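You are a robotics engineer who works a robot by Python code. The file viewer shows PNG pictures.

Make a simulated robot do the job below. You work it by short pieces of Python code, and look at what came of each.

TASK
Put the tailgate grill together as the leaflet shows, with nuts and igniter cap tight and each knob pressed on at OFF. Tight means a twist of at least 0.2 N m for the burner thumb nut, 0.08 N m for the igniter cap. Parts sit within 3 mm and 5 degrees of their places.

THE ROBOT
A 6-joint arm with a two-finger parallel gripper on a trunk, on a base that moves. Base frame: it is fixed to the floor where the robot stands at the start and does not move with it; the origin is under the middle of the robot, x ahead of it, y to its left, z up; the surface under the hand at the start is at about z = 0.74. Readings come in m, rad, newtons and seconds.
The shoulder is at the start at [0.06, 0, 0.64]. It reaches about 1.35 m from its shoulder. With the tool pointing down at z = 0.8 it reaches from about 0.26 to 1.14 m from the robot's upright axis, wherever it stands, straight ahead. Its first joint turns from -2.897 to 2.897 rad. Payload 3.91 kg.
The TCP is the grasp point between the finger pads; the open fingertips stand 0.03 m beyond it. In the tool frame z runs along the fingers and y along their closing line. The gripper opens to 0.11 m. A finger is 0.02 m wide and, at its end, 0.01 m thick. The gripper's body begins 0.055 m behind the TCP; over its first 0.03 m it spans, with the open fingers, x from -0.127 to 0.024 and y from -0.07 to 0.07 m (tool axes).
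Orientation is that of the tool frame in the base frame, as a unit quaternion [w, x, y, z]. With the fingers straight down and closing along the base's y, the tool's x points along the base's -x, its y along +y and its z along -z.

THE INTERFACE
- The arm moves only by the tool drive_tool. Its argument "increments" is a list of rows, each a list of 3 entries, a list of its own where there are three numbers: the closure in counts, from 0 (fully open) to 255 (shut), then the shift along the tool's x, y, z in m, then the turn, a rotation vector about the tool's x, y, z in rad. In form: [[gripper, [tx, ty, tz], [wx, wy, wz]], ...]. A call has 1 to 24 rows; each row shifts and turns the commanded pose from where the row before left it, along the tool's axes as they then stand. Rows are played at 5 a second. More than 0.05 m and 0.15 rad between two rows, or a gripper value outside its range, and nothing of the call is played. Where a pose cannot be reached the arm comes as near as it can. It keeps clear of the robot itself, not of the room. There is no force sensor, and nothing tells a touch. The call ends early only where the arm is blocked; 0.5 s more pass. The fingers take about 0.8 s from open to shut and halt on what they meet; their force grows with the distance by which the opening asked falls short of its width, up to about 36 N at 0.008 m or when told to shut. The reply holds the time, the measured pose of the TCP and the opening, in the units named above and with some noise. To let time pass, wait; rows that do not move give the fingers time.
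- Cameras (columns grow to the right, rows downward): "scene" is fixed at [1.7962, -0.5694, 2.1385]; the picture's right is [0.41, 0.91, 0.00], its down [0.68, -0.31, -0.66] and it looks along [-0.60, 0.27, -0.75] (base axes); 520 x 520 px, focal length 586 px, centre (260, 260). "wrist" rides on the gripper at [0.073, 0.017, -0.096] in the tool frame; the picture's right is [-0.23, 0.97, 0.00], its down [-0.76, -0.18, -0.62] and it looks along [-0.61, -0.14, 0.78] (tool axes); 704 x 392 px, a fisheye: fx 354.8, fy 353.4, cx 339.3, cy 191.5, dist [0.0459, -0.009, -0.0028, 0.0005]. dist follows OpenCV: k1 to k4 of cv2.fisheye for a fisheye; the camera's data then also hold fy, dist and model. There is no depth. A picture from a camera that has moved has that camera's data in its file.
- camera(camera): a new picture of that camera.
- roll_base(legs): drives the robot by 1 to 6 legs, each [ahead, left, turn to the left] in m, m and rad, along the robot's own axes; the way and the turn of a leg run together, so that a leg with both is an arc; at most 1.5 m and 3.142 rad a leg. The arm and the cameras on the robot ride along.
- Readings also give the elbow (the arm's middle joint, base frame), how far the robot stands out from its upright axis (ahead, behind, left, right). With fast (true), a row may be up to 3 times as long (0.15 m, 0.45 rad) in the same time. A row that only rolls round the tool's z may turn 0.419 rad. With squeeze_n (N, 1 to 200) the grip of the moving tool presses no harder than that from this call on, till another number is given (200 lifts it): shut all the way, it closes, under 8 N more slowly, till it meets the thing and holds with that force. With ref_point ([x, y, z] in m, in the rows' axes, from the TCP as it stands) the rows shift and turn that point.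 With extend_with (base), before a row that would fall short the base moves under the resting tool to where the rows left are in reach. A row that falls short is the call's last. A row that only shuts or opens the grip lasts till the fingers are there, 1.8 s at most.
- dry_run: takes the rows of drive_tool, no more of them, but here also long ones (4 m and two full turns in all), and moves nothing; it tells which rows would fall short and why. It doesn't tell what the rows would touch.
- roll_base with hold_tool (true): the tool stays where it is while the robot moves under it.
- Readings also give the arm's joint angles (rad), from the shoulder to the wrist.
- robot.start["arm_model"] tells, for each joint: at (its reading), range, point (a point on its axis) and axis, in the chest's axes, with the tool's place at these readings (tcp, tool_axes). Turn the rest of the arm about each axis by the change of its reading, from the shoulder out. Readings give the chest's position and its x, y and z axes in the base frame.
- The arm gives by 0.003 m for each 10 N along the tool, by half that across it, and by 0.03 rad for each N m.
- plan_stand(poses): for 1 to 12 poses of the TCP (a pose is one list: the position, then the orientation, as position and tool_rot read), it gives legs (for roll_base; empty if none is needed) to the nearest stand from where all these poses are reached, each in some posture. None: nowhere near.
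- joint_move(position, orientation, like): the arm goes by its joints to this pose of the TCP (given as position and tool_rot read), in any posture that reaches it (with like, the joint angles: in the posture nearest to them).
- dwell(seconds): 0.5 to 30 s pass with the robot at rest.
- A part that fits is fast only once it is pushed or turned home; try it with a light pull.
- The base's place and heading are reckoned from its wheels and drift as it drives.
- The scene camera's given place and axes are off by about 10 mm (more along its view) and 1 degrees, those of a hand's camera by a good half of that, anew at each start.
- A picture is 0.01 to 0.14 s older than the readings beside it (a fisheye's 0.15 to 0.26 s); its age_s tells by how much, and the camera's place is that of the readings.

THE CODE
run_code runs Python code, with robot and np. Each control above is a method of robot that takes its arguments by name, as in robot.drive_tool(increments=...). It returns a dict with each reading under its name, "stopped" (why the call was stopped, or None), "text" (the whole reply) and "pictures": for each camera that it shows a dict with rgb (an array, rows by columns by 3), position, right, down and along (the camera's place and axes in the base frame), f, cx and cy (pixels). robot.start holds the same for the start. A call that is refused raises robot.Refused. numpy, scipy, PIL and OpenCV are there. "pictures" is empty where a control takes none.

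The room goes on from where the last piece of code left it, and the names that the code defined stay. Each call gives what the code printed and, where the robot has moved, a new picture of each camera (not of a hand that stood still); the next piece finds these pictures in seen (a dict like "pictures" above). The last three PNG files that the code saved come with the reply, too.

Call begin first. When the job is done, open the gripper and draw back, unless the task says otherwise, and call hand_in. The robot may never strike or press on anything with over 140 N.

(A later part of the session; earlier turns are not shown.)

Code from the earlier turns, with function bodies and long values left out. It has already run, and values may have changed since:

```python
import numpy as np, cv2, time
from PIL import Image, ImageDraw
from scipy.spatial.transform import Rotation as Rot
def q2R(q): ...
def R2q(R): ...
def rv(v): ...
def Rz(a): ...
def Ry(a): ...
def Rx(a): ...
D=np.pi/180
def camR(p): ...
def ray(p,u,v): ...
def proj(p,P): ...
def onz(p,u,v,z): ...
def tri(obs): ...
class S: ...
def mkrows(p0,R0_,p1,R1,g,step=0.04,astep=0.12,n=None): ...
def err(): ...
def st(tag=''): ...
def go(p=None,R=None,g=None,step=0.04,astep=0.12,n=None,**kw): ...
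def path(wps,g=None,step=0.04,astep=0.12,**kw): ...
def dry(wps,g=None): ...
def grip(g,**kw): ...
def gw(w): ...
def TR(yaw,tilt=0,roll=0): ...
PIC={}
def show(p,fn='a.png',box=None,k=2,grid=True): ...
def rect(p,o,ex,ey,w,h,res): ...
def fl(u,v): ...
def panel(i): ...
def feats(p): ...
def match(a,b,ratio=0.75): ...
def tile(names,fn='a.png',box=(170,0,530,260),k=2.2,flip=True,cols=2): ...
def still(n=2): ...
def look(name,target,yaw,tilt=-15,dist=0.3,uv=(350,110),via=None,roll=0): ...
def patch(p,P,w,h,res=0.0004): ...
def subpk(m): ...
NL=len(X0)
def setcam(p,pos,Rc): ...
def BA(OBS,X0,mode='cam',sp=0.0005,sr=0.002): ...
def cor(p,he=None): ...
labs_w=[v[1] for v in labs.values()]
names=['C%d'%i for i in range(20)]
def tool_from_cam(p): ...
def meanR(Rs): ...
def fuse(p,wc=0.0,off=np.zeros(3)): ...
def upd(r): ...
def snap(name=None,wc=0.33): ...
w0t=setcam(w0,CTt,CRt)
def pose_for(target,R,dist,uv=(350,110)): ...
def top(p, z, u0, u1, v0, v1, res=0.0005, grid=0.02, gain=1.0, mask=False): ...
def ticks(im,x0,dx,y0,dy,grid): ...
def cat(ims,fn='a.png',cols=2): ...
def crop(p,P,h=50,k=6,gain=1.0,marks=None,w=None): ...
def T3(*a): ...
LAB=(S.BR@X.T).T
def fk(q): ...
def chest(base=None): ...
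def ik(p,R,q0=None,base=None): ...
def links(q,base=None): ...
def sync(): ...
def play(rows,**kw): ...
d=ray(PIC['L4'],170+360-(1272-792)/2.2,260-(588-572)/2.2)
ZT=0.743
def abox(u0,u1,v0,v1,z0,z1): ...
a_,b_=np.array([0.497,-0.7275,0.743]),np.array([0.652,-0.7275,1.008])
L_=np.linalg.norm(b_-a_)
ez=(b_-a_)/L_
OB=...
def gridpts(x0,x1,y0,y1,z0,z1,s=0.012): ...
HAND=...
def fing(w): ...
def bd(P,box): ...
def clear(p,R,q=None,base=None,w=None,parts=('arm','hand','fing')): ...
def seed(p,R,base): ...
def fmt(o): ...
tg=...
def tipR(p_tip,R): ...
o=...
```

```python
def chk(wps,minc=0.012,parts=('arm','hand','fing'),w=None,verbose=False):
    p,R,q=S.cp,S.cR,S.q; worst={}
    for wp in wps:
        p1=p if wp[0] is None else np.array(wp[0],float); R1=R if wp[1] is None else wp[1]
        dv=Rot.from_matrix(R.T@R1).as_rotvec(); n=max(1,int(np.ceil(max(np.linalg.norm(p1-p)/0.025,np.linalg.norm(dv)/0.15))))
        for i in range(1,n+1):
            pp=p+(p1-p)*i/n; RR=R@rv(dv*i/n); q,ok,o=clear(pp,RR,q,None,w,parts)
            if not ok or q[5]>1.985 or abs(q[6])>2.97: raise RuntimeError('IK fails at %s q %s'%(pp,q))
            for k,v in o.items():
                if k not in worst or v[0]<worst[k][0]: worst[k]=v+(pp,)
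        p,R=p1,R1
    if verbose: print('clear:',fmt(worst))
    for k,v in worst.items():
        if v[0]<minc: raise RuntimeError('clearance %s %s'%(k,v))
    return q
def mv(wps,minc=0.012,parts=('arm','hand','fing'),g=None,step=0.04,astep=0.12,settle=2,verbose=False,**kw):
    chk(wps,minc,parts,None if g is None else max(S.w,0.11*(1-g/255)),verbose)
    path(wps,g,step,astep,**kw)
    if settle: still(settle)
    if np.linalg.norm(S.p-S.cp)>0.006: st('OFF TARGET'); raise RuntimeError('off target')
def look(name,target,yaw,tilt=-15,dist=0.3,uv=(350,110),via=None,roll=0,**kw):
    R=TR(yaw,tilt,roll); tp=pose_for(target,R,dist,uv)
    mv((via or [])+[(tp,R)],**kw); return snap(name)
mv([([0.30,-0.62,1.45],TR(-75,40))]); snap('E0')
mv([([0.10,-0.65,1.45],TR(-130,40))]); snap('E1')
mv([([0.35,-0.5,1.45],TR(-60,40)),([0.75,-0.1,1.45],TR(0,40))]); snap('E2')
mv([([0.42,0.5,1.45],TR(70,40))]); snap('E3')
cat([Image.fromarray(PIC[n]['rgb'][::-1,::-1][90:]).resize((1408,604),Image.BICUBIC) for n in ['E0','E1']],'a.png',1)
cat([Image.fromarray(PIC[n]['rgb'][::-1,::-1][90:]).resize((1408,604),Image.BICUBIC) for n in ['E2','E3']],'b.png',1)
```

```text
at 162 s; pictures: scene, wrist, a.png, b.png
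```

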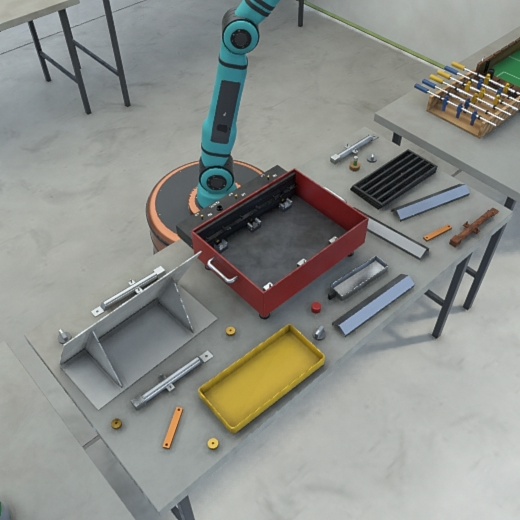

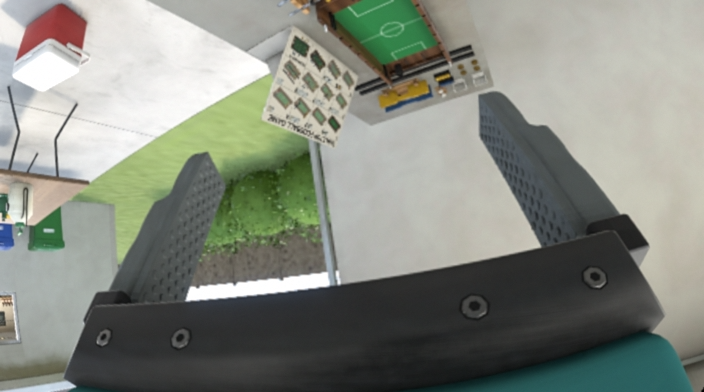

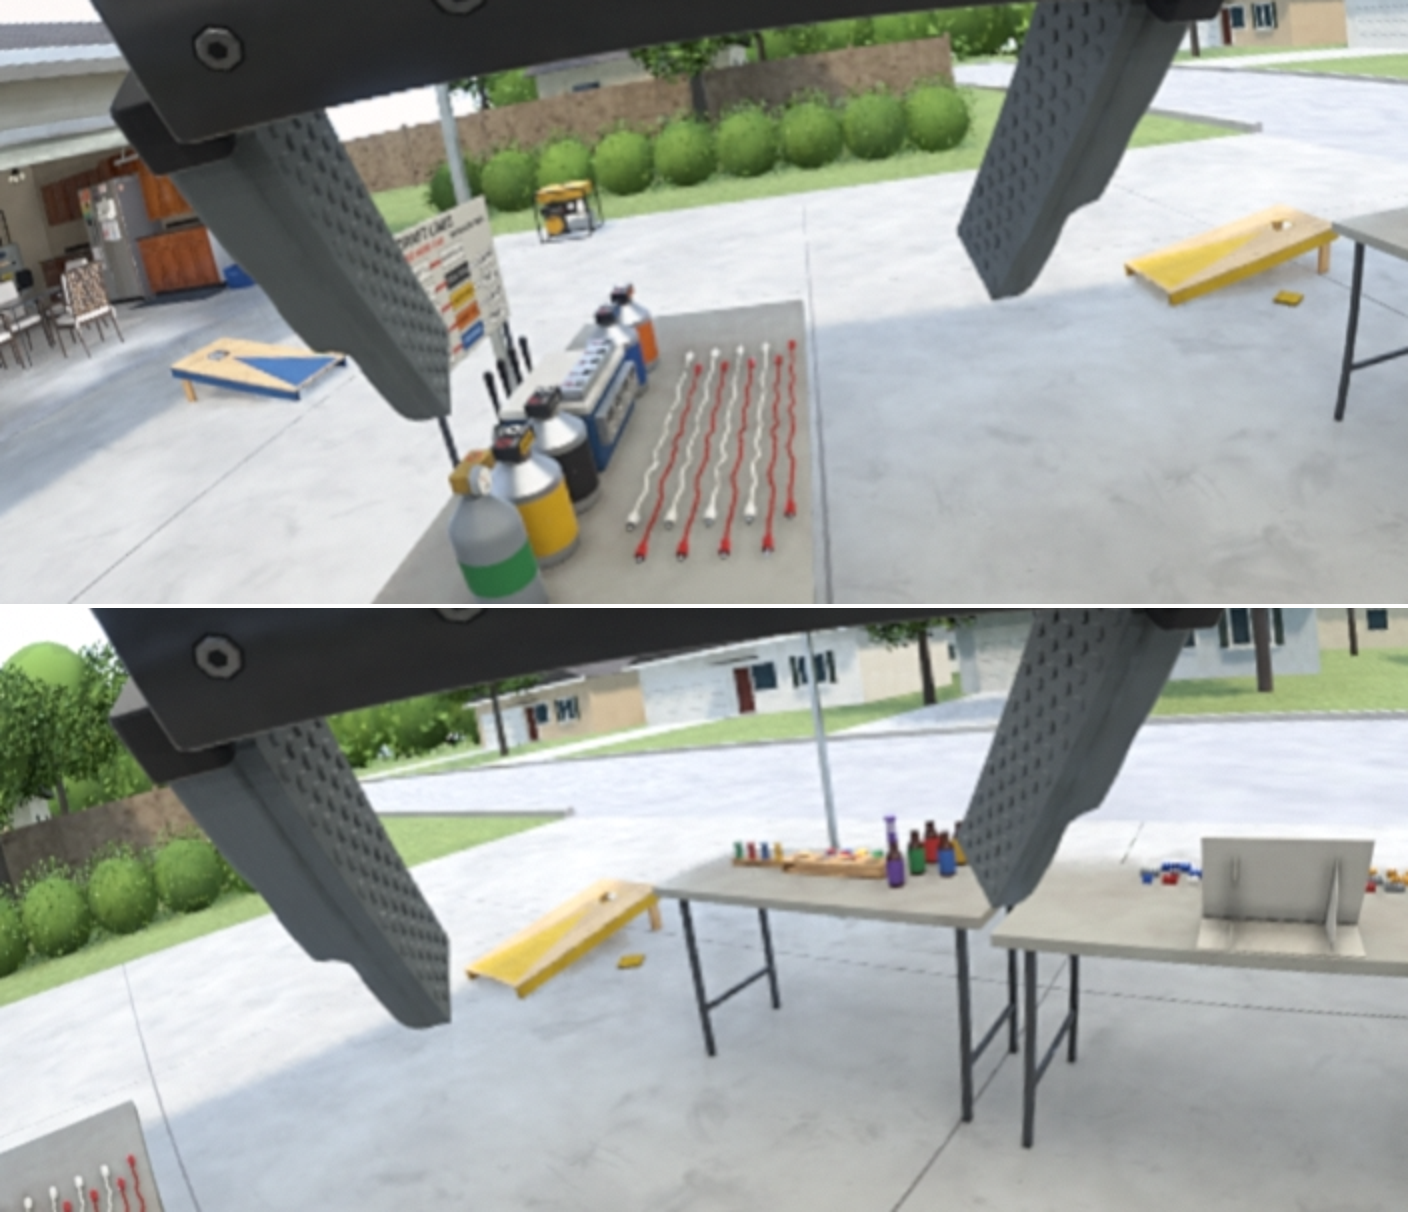

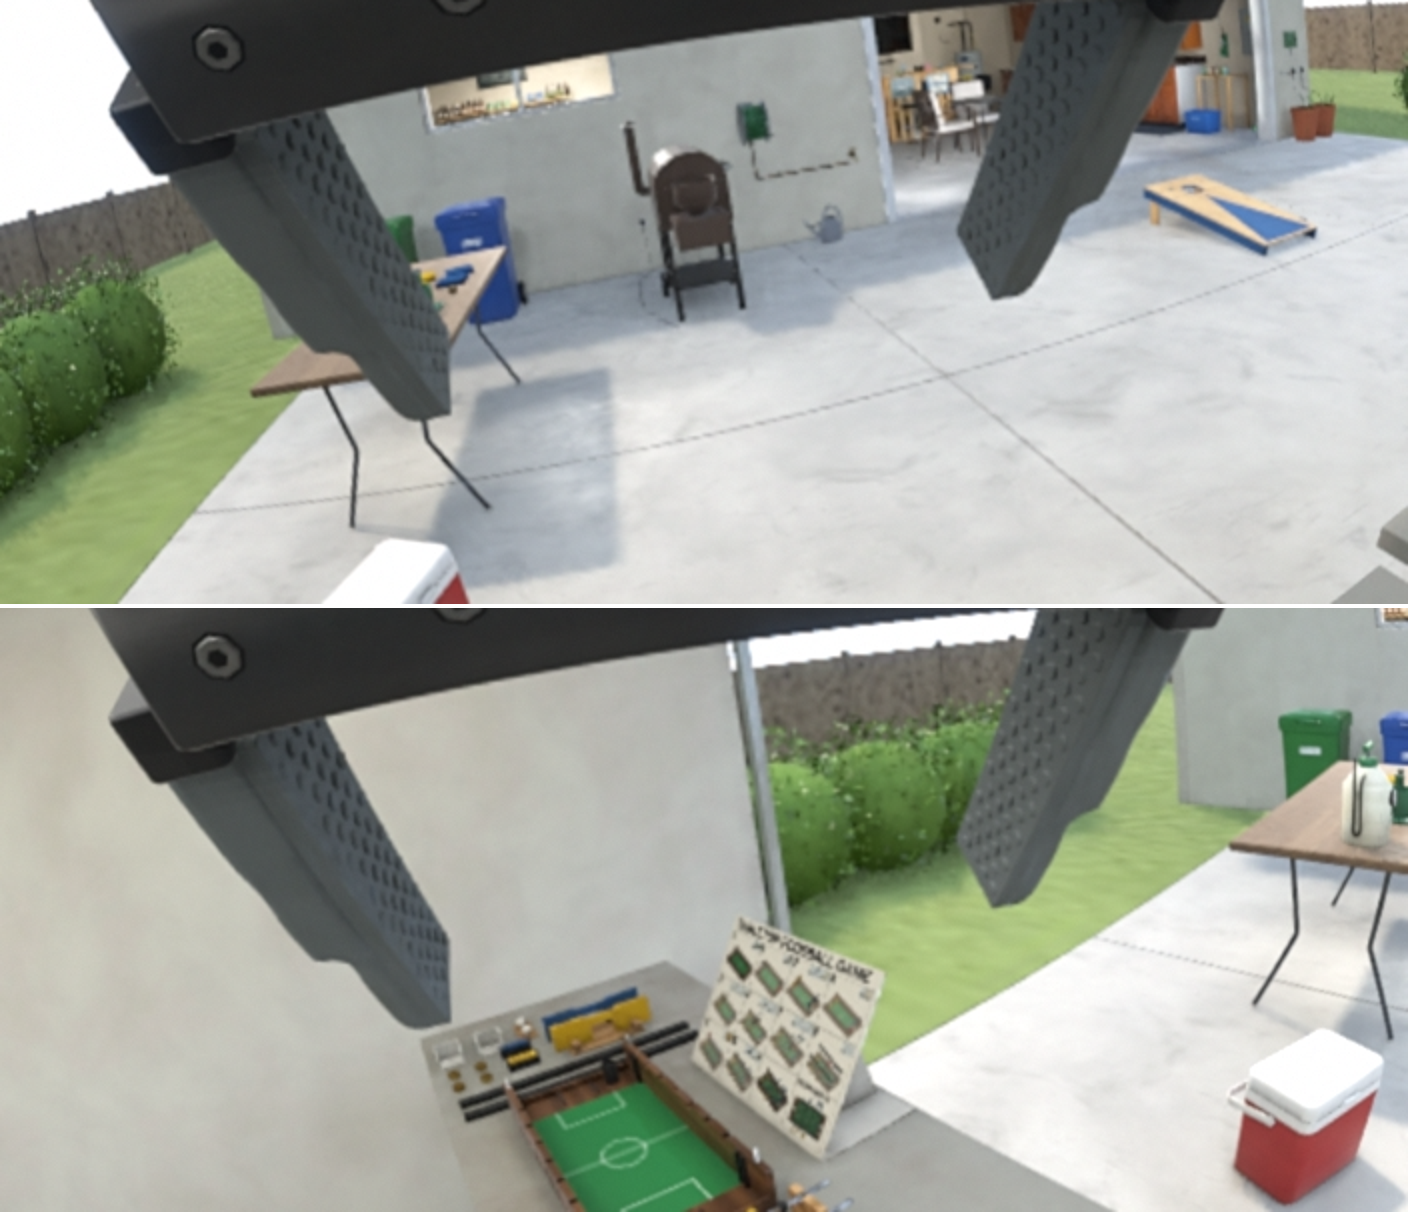

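```python
REF=[]
for k in range(NL):
    w=labs_w[k]*0.92; P=LAB[k].copy(); P[2]=0.8657
    REF.append((P,w))
eu=np.array([1.,0,0]); ev=np.array([0,1.,0])
REFT=[patch(PIC['C0'],P,w,0.016)[0] for P,w in REF]
def label_obs(p,srch=0.008):
    out=[]
    for k,(P,w) in enumerate(REF):
        t=REFT[k]; im,mk=patch(p,P,w+2*srch,0.016+2*srch)
        m=cv2.matchTemplate(im,t,cv2.TM_CCOEFF_NORMED); i,j,v=subpk(m)
        if v>0.8 and mk[int(j):int(j)+t.shape[0],int(i):int(i)+t.shape[1]].min()>200:
            out.append((k,P+ev*(i*0.0004-srch)+eu*(j*0.0004-srch)))
    return out
acc={k:[] for k in range(NL)}
for nm in names:
    for k,Q in label_obs(PIC[nm]): acc[k].append(Q)
LABW=np.array([np.mean(acc[k],0) for k in range(NL)]); print((LABW-np.array([r[0] for r in REF]))*1000,[np.round(np.std(acc[k],0)[:2]*1000,2) for k in range(3)])
def applyT(dR,dt,pics=()):
    S.BR=dR@S.BR; S.Bt=dR@S.Bt+dt; S.cp=dR@S.cp+dt; S.cR=dR@S.cR; upd(S.r)
    for nm in pics:
        p=PIC[nm]; PIC[nm]=dict(setcam(p,dR@p['position']+dt,dR@camR(p)),fp=dR@p['fp']+dt,fR=dR@p['fR'])
def register(nms,srch=0.008,apply=True):
    A=[];B=[]
    for nm in nms:
        o=label_obs(PIC[nm],srch)
        if o: print(nm,len(o),np.mean([Q-LABW[k] for k,Q in o],0)[:2]*1000)
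        for k,Q in o: A.append(Q[:2]); B.append(LABW[k][:2])
    A=np.array(A);B=np.array(B); a=A-A.mean(0); b=B-B.mean(0)
    th=np.arctan2((a[:,0]*b[:,1]-a[:,1]*b[:,0]).sum(),(a*b).sum()); dR=Rz(th); dt=np.r_[B.mean(0)-dR[:2,:2]@A.mean(0),0]
    print('reg: yaw %.2f deg, shift at panel'%(th/D),(B.mean(0)-A.mean(0))*1000,'rms',np.sqrt(((A@dR[:2,:2].T+dt[:2]-B)**2).mean())*1000,'scale',np.sqrt((a**2).sum()/(b**2).sum()))
    if apply: applyT(dR,dt,nms)
def roll_to(u,v,h=None):
    d=Rz(-S.base[2])@[u-S.base[0],v-S.base[1],0]; dh=0 if h is None else h*D-S.base[2]
    r=upd(robot.roll_base(legs=[[float(d[0]),float(d[1]),0.0]]+([[0.0,0.0,float(dh)]] if abs(dh)>0.01 else [])))
    print('base',S.base,r['stopped']); 
    if r['stopped']: print(r['text'])
    play([[S.g,[0,0,0],[0,0,0]]]*2); sync()
mv([([0.5,0.0,1.2],TR(0,0))])
roll_to(-0.03,0.15); st()
```

```text
[[ 0.0426 -0.1018  0.    ]
 [ 0.0778 -0.1557  0.    ]
 [ 0.1082 -0.0618  0.    ]
 [ 0.0841 -0.1146  0.    ]
 [ 0.3379 -0.1593  0.    ]
 [ 0.1481 -0.27    0.    ]
 [ 0.1659 -0.0958  0.    ]
 [ 0.1552 -0.5287  0.    ]
 [ 0.227   0.0033  0.    ]] [array([0.31, 0.48]), array([0.27, 0.4 ]), array([0.24, 0.5 ])]
base [-0.0287  0.1525 -0.3144] None
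 p [0.4713 0.1502 1.2014] err mm [-0.  -0.5 -0. ] deg [ 0.04  0.07 -0.08] w 0.1102 t 169.3
at 169 s; pictures: scene, wrist
```

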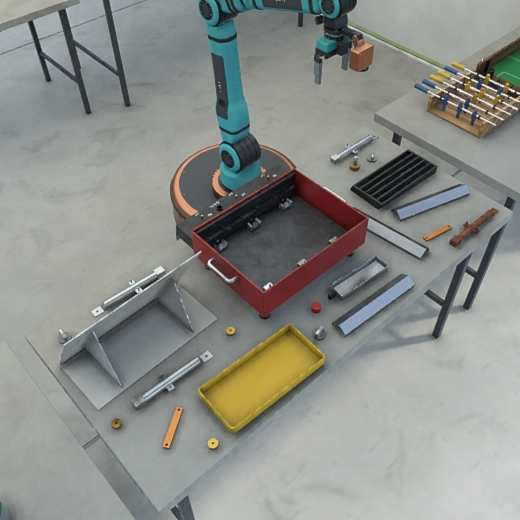

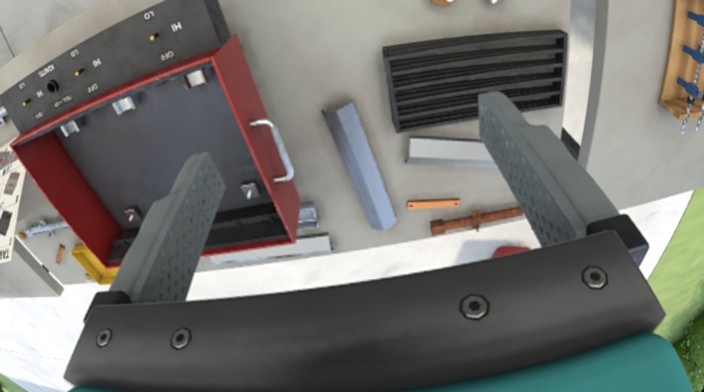

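```python
T=[0.435,-0.22,0.8657]
look('R0',T,0,-15,0.26); look('R1',T,-60,-15,0.26); look('R2',T,-170,-15,0.26)
register(['R0','R1','R2'],0.02); register(['R0','R1','R2'])
look('F0',[0.43,-0.22,0.785],0,45,0.26,(350,150),via=[([0.3,-0.22,1.0],TR(-60,0)),([0.28,-0.22,0.95],TR(0,20))],verbose=True); st()
Image.fromarray(PIC['F0']['rgb'][::-1,::-1]).resize((1408,784),Image.BICUBIC).save('a.png')
```

```text
R0 7 [ 0.4362 -0.0306]
R1 7 [0.4296 0.3295]
R2 6 [0.82   0.3473]
reg: yaw 0.02 deg, shift at panel [-0.549  -0.2088] rms 0.21674384584178222 scale 1.0002069283403414
R0 7 [-0.1107 -0.2435]
R1 7 [-0.1098  0.1227]
R2 6 [0.254  0.1383]
reg: yaw 0.00 deg, shift at panel [0.0009 0.0008] rms 0.21693197465270309 scale 1.0002283056680632
clear: arm 159(panel) hand 101(panel) fing 75(panel)
 p [ 0.2941 -0.2118  0.8287] err mm [ 0.1 -0.1  0.6] deg [ 0.02  0.27 -0.09] w 0.1102 t 188.6
at 189 s; pictures: scene, wrist, a.png
```

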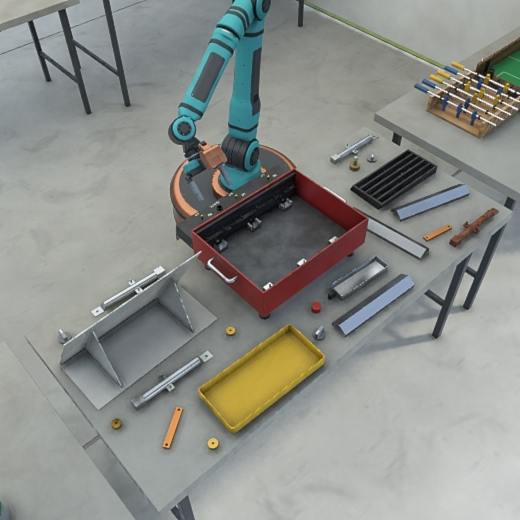

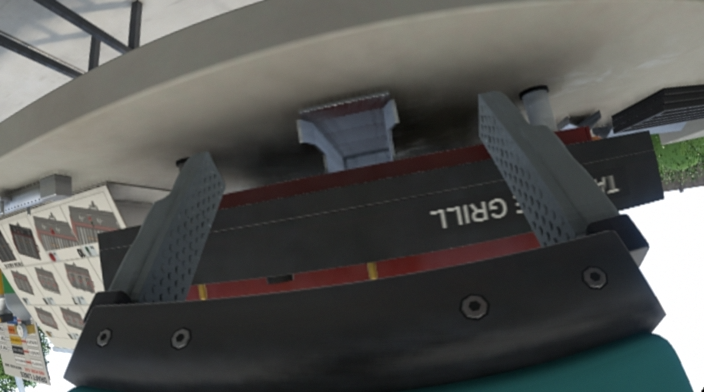

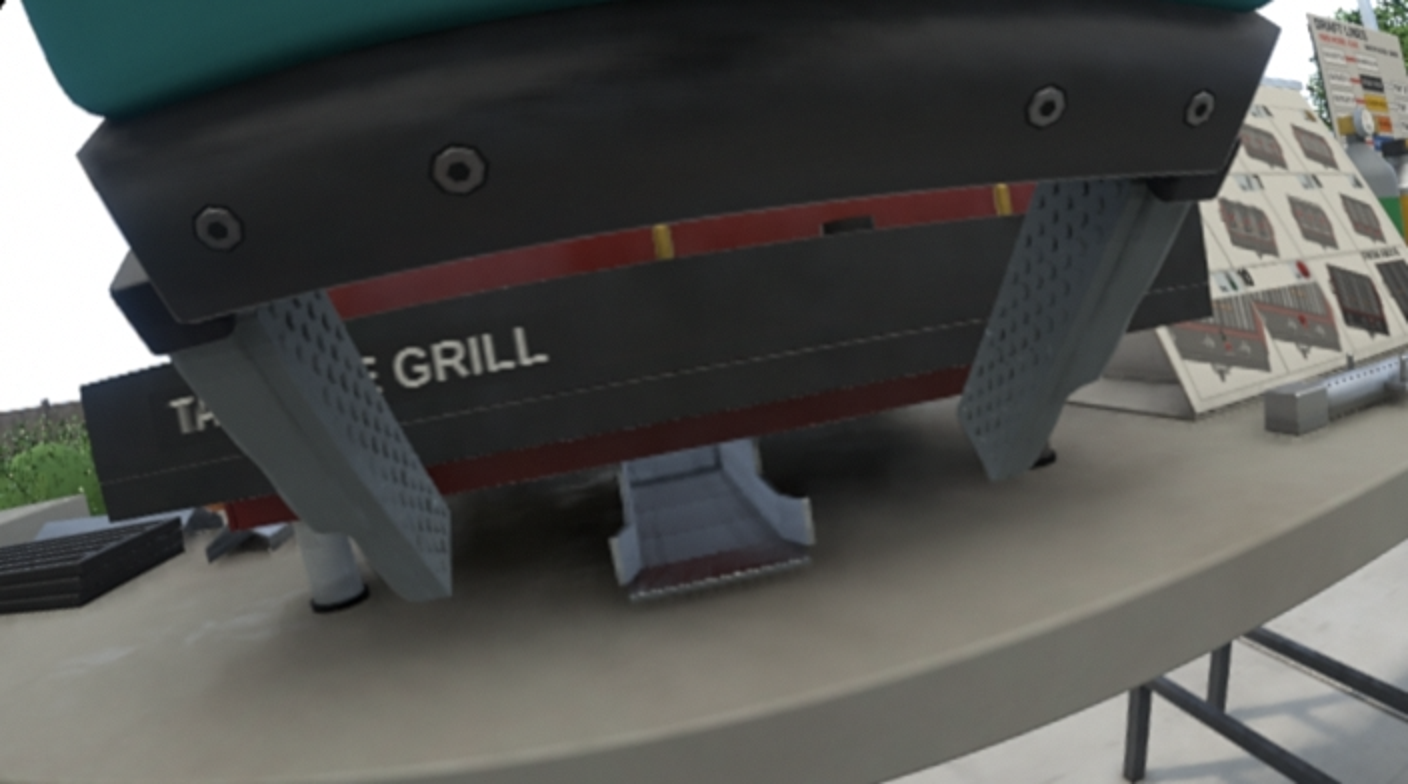

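```python
T=[0.43,-0.22,0.765]
look('F1',T,0,50,0.215,(350,110),verbose=True); print(S.cp)
look('F2',T,-25,45,0.225,(350,110),verbose=True); print(S.cp)
look('F3',T,35,42,0.225,(350,110),verbose=True); print(S.cp)
look('F4',T,5,25,0.235,(350,110),verbose=True); print(S.cp)
cat([crop(n,(0.44,-0.22,0.765),h=75,w=95,k=4,gain=1.6) for n in ['F1','F2','F3','F4']],'a.png',2)
```

```text
clear: arm 117(panel) hand 65(panel) fing 28(panel)
[ 0.3393 -0.2207  0.8133]
clear: arm 102(panel) hand 42(panel) fing 0(panel)
Traceback (most recent call last):
  File "code35", line 4, in <module>
    look('F2',T,-25,45,0.225,(350,110),verbose=True); print(S.cp)
    ~~~~^^^^^^^^^^^^^^^^^^^^^^^^^^^^^^^^^^^^^^^^^^^^
  File "code32", line 24, in look
    mv((via or [])+[(tp,R)],**kw); return snap(name)
    ~~^^^^^^^^^^^^^^^^^^^^^^^^^^^
  File "code32", line 18, in mv
    chk(wps,minc,parts,None if g is None else max(S.w,0.11*(1-g/255)),verbose)
    ~~~^^^^^^^^^^^^^^^^^^^^^^^^^^^^^^^^^^^^^^^^^^^^^^^^^^^^^^^^^^^^^^^^^^^^^^^
  File "code32", line 15, in chk
    if v[0]<minc: raise RuntimeError('clearance %s %s'%(k,v))
                  ^^^^^^^^^^^^^^^^^^^^^^^^^^^^^^^^^^^^^^^^^^^
RuntimeError: clearance fing (np.float64(0.00041941699393488463), 'panel', array([ 0.3434, -0.1796,  0.8243]))
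at 190 s; pictures: scene, wrist
```

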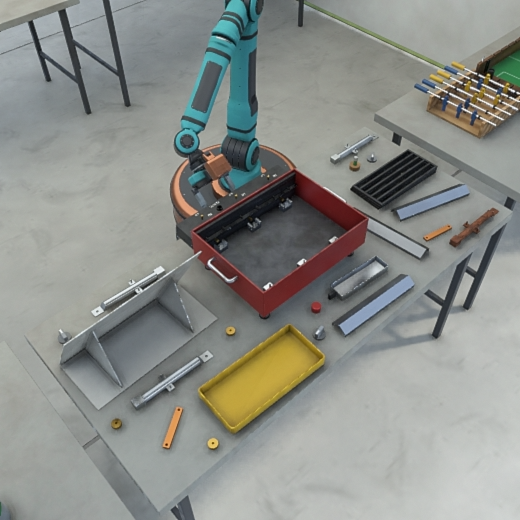

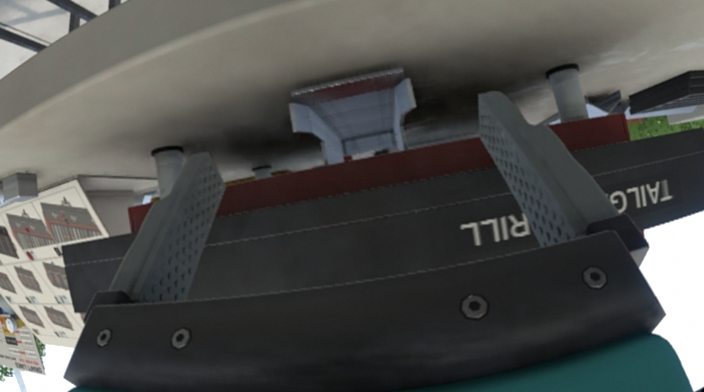

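```python
look('F2',T,-22,45,0.25,(350,110),via=[(S.cp+[-0.02,0,0],None)],verbose=True); print(S.cp)
look('F3',T,35,45,0.26,(350,110),verbose=True); print(S.cp)
look('F4',T,0,22,0.255,(350,110),verbose=True); print(S.cp)
cat([crop(n,(0.44,-0.22,0.765),h=75,w=95,k=4,gain=1.6) for n in ['F1','F2','F3','F4']],'a.png',2)
```

```text
clear: arm 128(panel) hand 67(panel) fing 26(panel)
[ 0.3203 -0.1738  0.8325]
clear: arm 117(panel) hand 56(panel) fing 13(panel)
[ 0.3233 -0.2917  0.8358]
clear: arm 119(panel) hand 60(panel) fing 15(panel)
[ 0.3431 -0.2179  0.877 ]
at 198 s; pictures: scene, wrist, a.png
```

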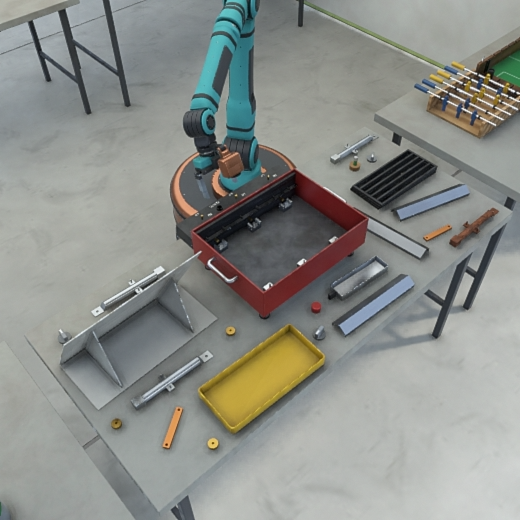

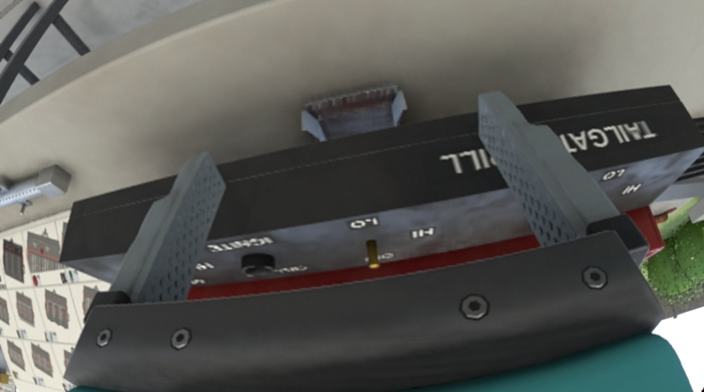

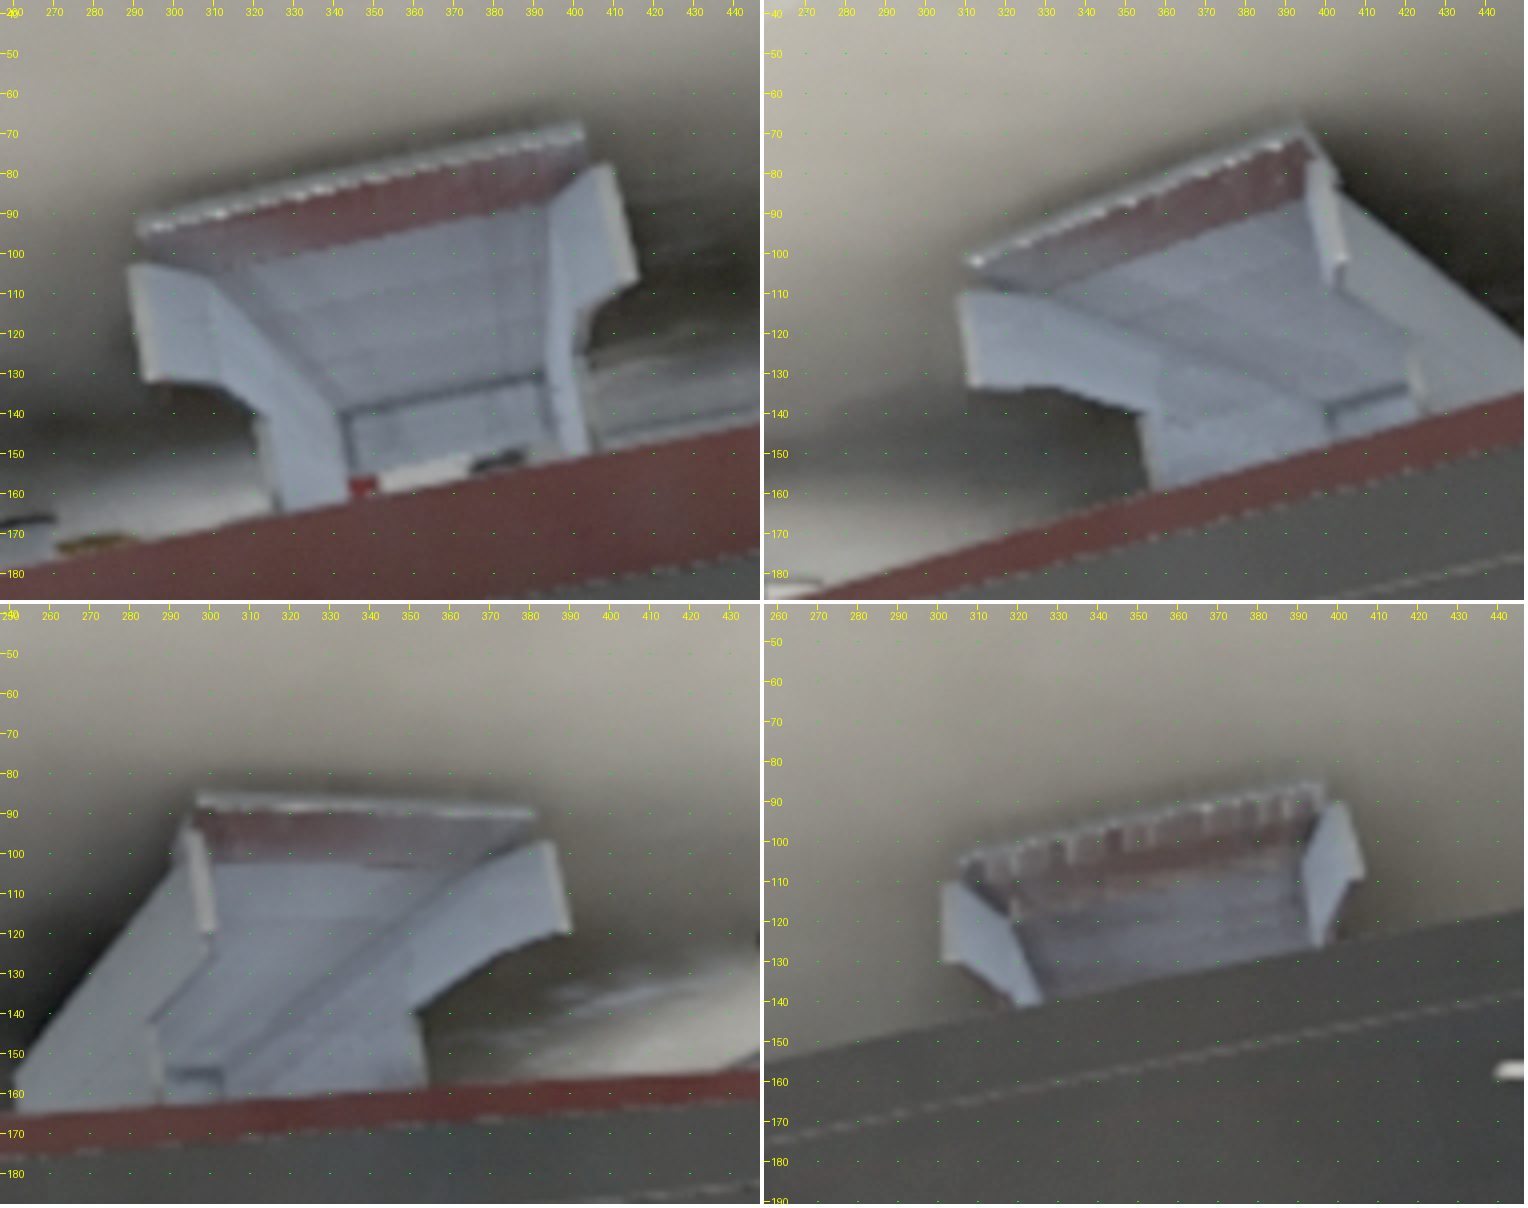

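```python
print('lip'); T3('F1',291.5,94.5,'F2',310,102.5,'F3',297,88,'F4',305,105); T3('F1',402.5,70,'F2',395,70.5,'F3',381,91,'F4',396.5,86.5)
print('flare top'); T3('F1',294,132,'F2',312,133.5,'F3',300,120,'F4',303,130); T3('F1',414.5,107,'F2',404,102,'F3',388.5,120,'F4',405,109)
print('flare bottom'); T3('F1',290.5,103,'F2',309.5,110,'F3',296.5,94.5,'F4',303,110.5); T3('F1',408,78,'F2',398.5,77,'F3',384,97,'F4',402,90.5)
print('floor start'); T3('F1',308.5,107,'F2',329,110,'F4',319,121); T3('F1',394,87,'F3',359,105,'F4',391,105)
print('step'); T3('F1',323,141,'F2',355.5,139.5,'F3',286,142.5); T3('F1',401.5,126,'F2',421.5,121.5,'F3',351,140)
print('back stop floor'); T3('F1',343,140,'F2',401.5,139); T3('F1',393,130.5,'F3',303.5,154.5)
print('feet'); 
cat([crop(n,P,h=30,k=6,gain=1.3) for n,P in [('F1',(0.50,-0.03,0.745)),('F0',(0.50,-0.03,0.745)),('F1',(0.397,-0.436,0.81)),('F0',(0.397,-0.436,0.81)),('F4',(0.397,-0.436,0.81))]],'b.png',3)
mv([([0.33,-0.2,1.0],TR(0,0)),([0.7,-0.12,1.0],TR(30,0))])
look('D0',[0.878,-0.11,0.76],90,-10,0.27,verbose=True)
look('D1',[0.878,-0.19,0.76],90,0,0.22,verbose=True)
look('D2',[0.878,-0.10,0.76],0,-5,0.28,verbose=True)
cat([Image.fromarray(PIC[n]['rgb'][:260]).resize((1408,520),Image.BICUBIC) for n in ['D0','D1','D2']],'a.png',1)
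```

```text
lip
[ 437.3 -255.3  745.5] [0.6, 0.2, 0.6, 0.3]
[ 438.  -183.5  745.2] [1.2, 0.5, 0.5, 0.2]
flare top
[ 436.2 -257.4  770.7] [0.9, 0.1, 0.6, 0.2]
[ 437.4 -181.9  770.1] [1.0, 0.3, 1.0, 0.4]
flare bottom
[ 436.8 -256.8  751.2] [0.7, 0.4, 0.3, 0.1]
[ 437.7 -181.4  750.9] [0.7, 1.0, 0.4, 1.2]
floor start
[ 452.8 -248.7  751.1] [0.9, 0.6, 0.3]
[ 458.8 -190.6  747.7] [1.5, 3.1, 3.2]
step
[ 492.4 -249.6  769.8] [0.3, 0.3, 0.5]
[ 491.9 -187.8  770.6] [0.8, 0.8, 0.3]
back stop floor
[ 609.2 -246.8  752.2] [0.2, 0.1]
[ 602.7 -190.8  753.6] [0.2, 0.1]
feet
clear: arm 116(wallB) hand 47(wallL) fing -5(wallB)
Traceback (most recent call last):
  File "code37", line 11, in <module>
    look('D0',[0.878,-0.11,0.76],90,-10,0.27,verbose=True)
    ~~~~^^^^^^^^^^^^^^^^^^^^^^^^^^^^^^^^^^^^^^^^^^^^^^^^^^
  File "code32", line 24, in look
    mv((via or [])+[(tp,R)],**kw); return snap(name)
    ~~^^^^^^^^^^^^^^^^^^^^^^^^^^^
  File "code32", line 18, in mv
    chk(wps,minc,parts,None if g is None else max(S.w,0.11*(1-g/255)),verbose)
    ~~~^^^^^^^^^^^^^^^^^^^^^^^^^^^^^^^^^^^^^^^^^^^^^^^^^^^^^^^^^^^^^^^^^^^^^^^
  File "code32", line 15, in chk
    if v[0]<minc: raise RuntimeError('clearance %s %s'%(k,v))
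                  ^^^^^^^^^^^^^^^^^^^^^^^^^^^^^^^^^^^^^^^^^^^
RuntimeError: clearance fing (np.float64(-0.004941662035279959), 'wallB', array([ 0.853 , -0.1274,  0.926 ]))
at 202 s; pictures: scene, wrist, b.png
```

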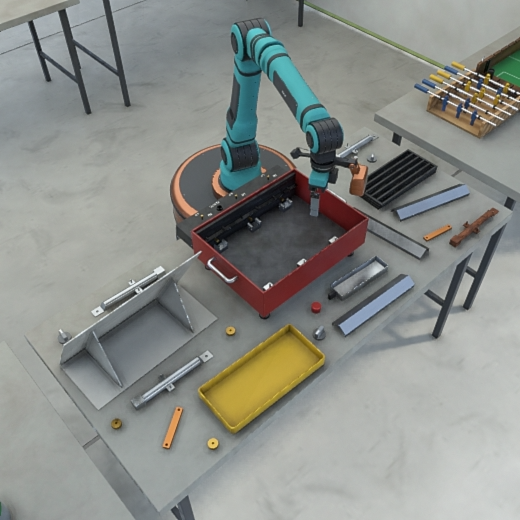

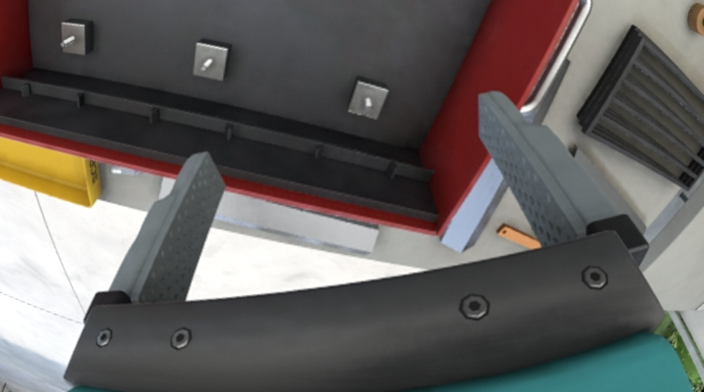

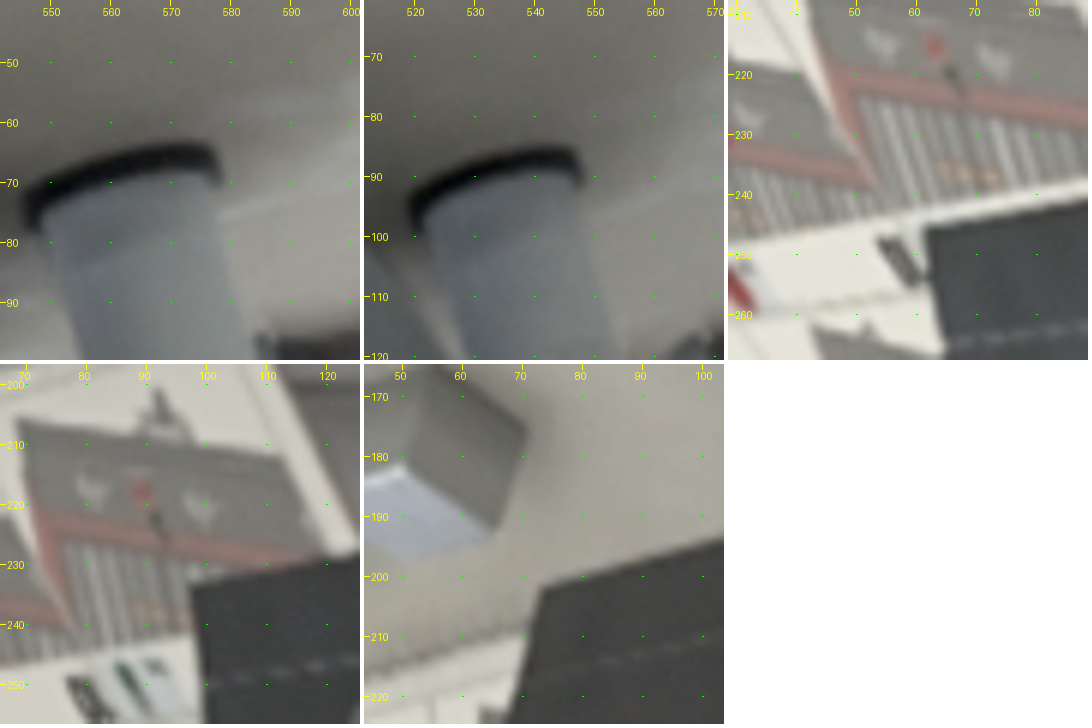

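```python
print('panel bottom'); T3('F1',61,246,'F0',97.3,233.7,'F4',73,202)
look('D0',[0.888,-0.11,0.76],90,-10,0.29,via=[([0.88,-0.12,0.97],TR(90,-5))],verbose=True)
look('D1',[0.888,-0.19,0.76],90,0,0.22,verbose=True)
look('D2',[0.878,-0.10,0.76],0,-5,0.32,via=[([0.888,-0.15,0.98],None)],verbose=True)
cat([Image.fromarray(PIC[n]['rgb'][:260]).resize((1408,520),Image.BICUBIC) for n in ['D0','D1','D2']],'a.png',1)
```

```text
panel bottom
[ 397.5 -436.2  815.7] [0.3, 0.2, 0.1]
clear: arm 137(wallB) hand 67(wallL) fing 16(wallB)
clear: arm 83(wallB) hand 24(wallB) fing 12(wallB)
clear: arm 98(wallB) hand 41(wallB) fing 14(wallB)
at 212 s; pictures: scene, wrist, a.png
```

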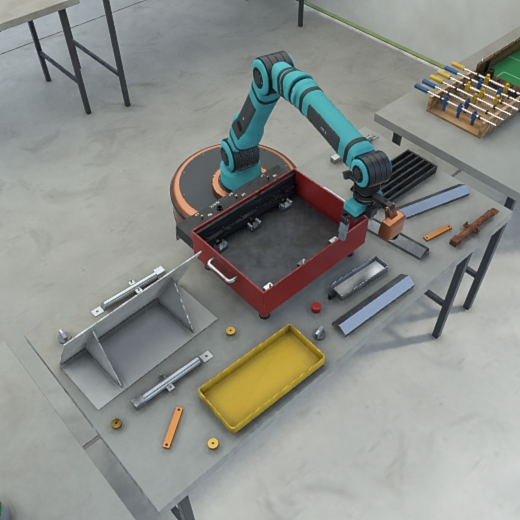

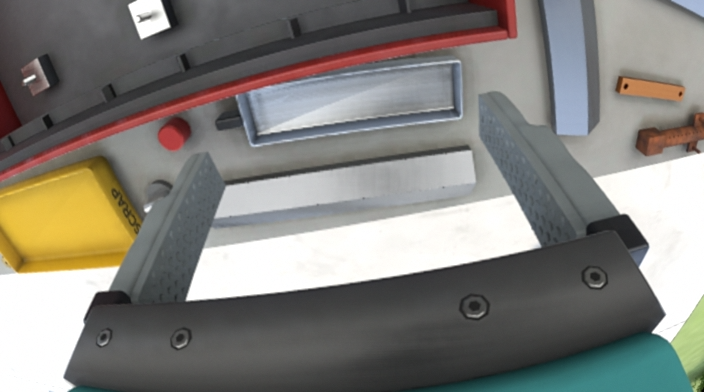

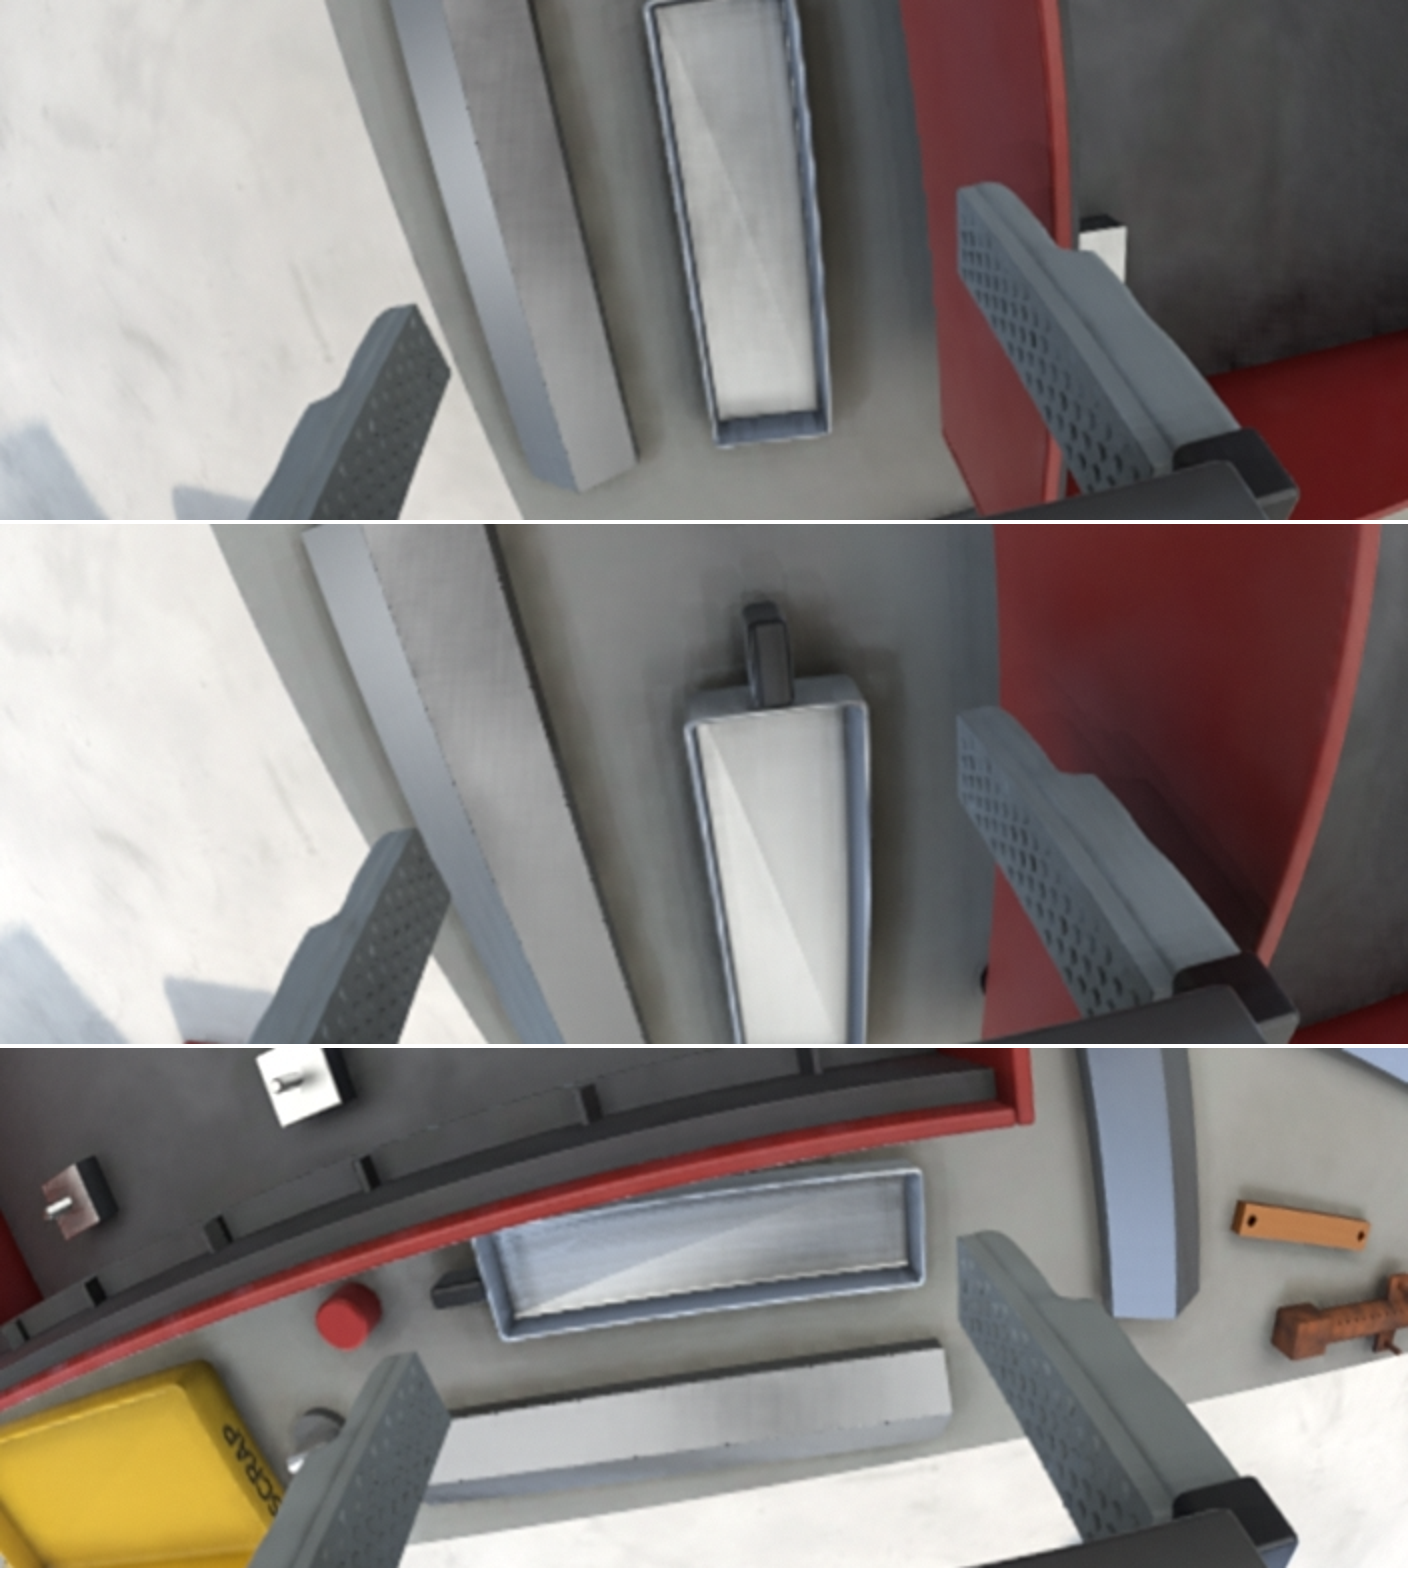

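```python
print('rim corners')
A_=T3('D1',684/2,(727-524)/2,'D2',503/2,(1341-1048)/2,'P0',535/2,242/2,'D0',642/2,5/2)
B_=T3('D1',867/2,(702-524)/2,'P0',508/2,126/2)
C_=T3('D0',716/2,448/2,'D2',926/2,(1283-1048)/2,'P0',968/2,189/2)
D_=T3('D0',832/2,434/2,'D2',922/2,(1166-1048)/2,'P0',961/2,63/2)
cat([top(n,0.766,0.83,0.93,-0.25,0.02,0.00035,0.01,1.4) for n in ['D1','P0','D2','D0']],'a.png',2)
cat([crop(n,(0.878,-0.205,0.755),h=40,k=6,gain=1.8) for n in ['D1','P0','D2','I2','F1']][:4],'b.png',2)
```

```text
rim corners
[ 891.  -196.6  763.5] [0.4, 1.3, 1.0, 0.7]
[ 836.4 -193.2  762.9] [1.2, 0.8]
[905.2   1.2 763.6] [0.9, 0.6, 1.5]
[849.7   5.  763.4] [0.5, 0.9, 1.2]
at 212 s; pictures: a.png, b.png
```

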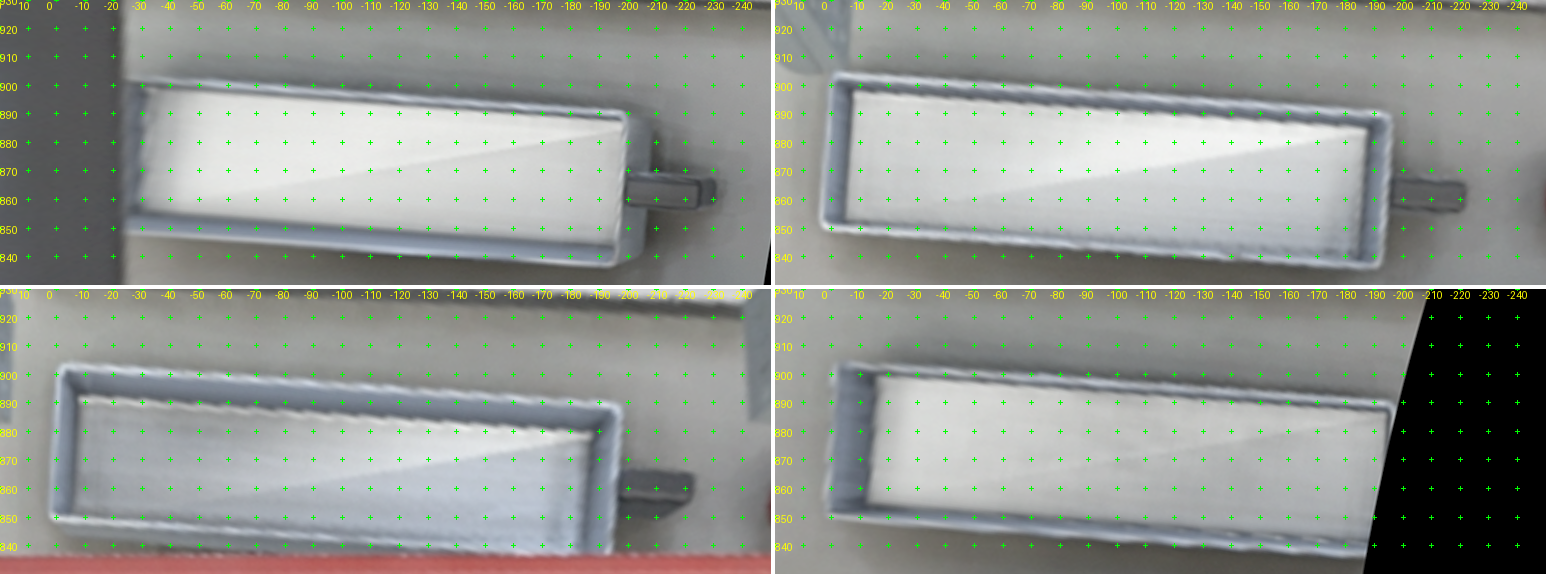

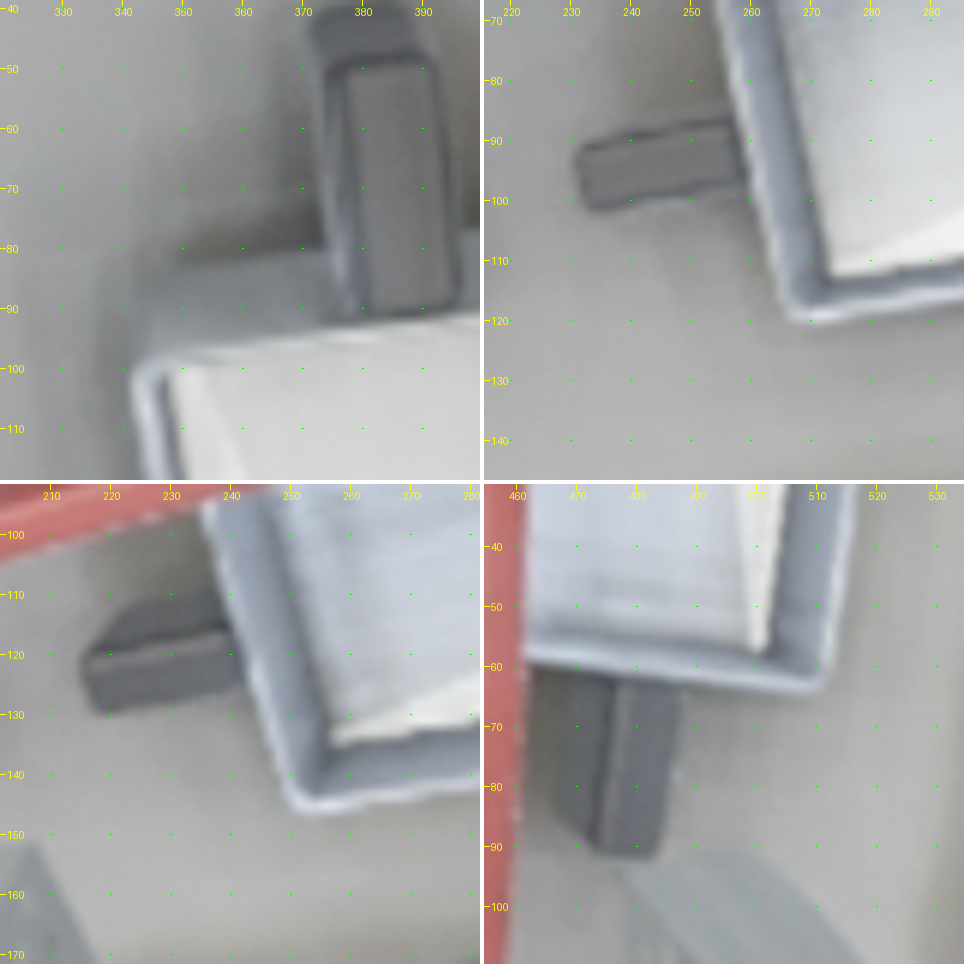

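```python
mv([([0.89,-0.12,0.99],TR(40,0))])
ims=[]
for g in (0,128,200,255):
    grip(g); still(1); p=snap('W%d'%g); w=S.w; print(g,w)
    q=dict(w0t,rgb=p['rgb'])
    mk=[np.array([[x,s*w/2,z] for x,z in[(-.01,-0.02),(-.01,.03),(.01,.03),(.01,-0.02)]]) for s in(1,-1)]
    ims.append(crop(q,(350,150),h=100,w=190,k=2,gain=1.3,marks=mk))
cat(ims,'a.png',2)
```

```text
0 0.1102
128 0.055
200 0.0241
255 0.0
at 218 s; pictures: scene, wrist, a.png
```

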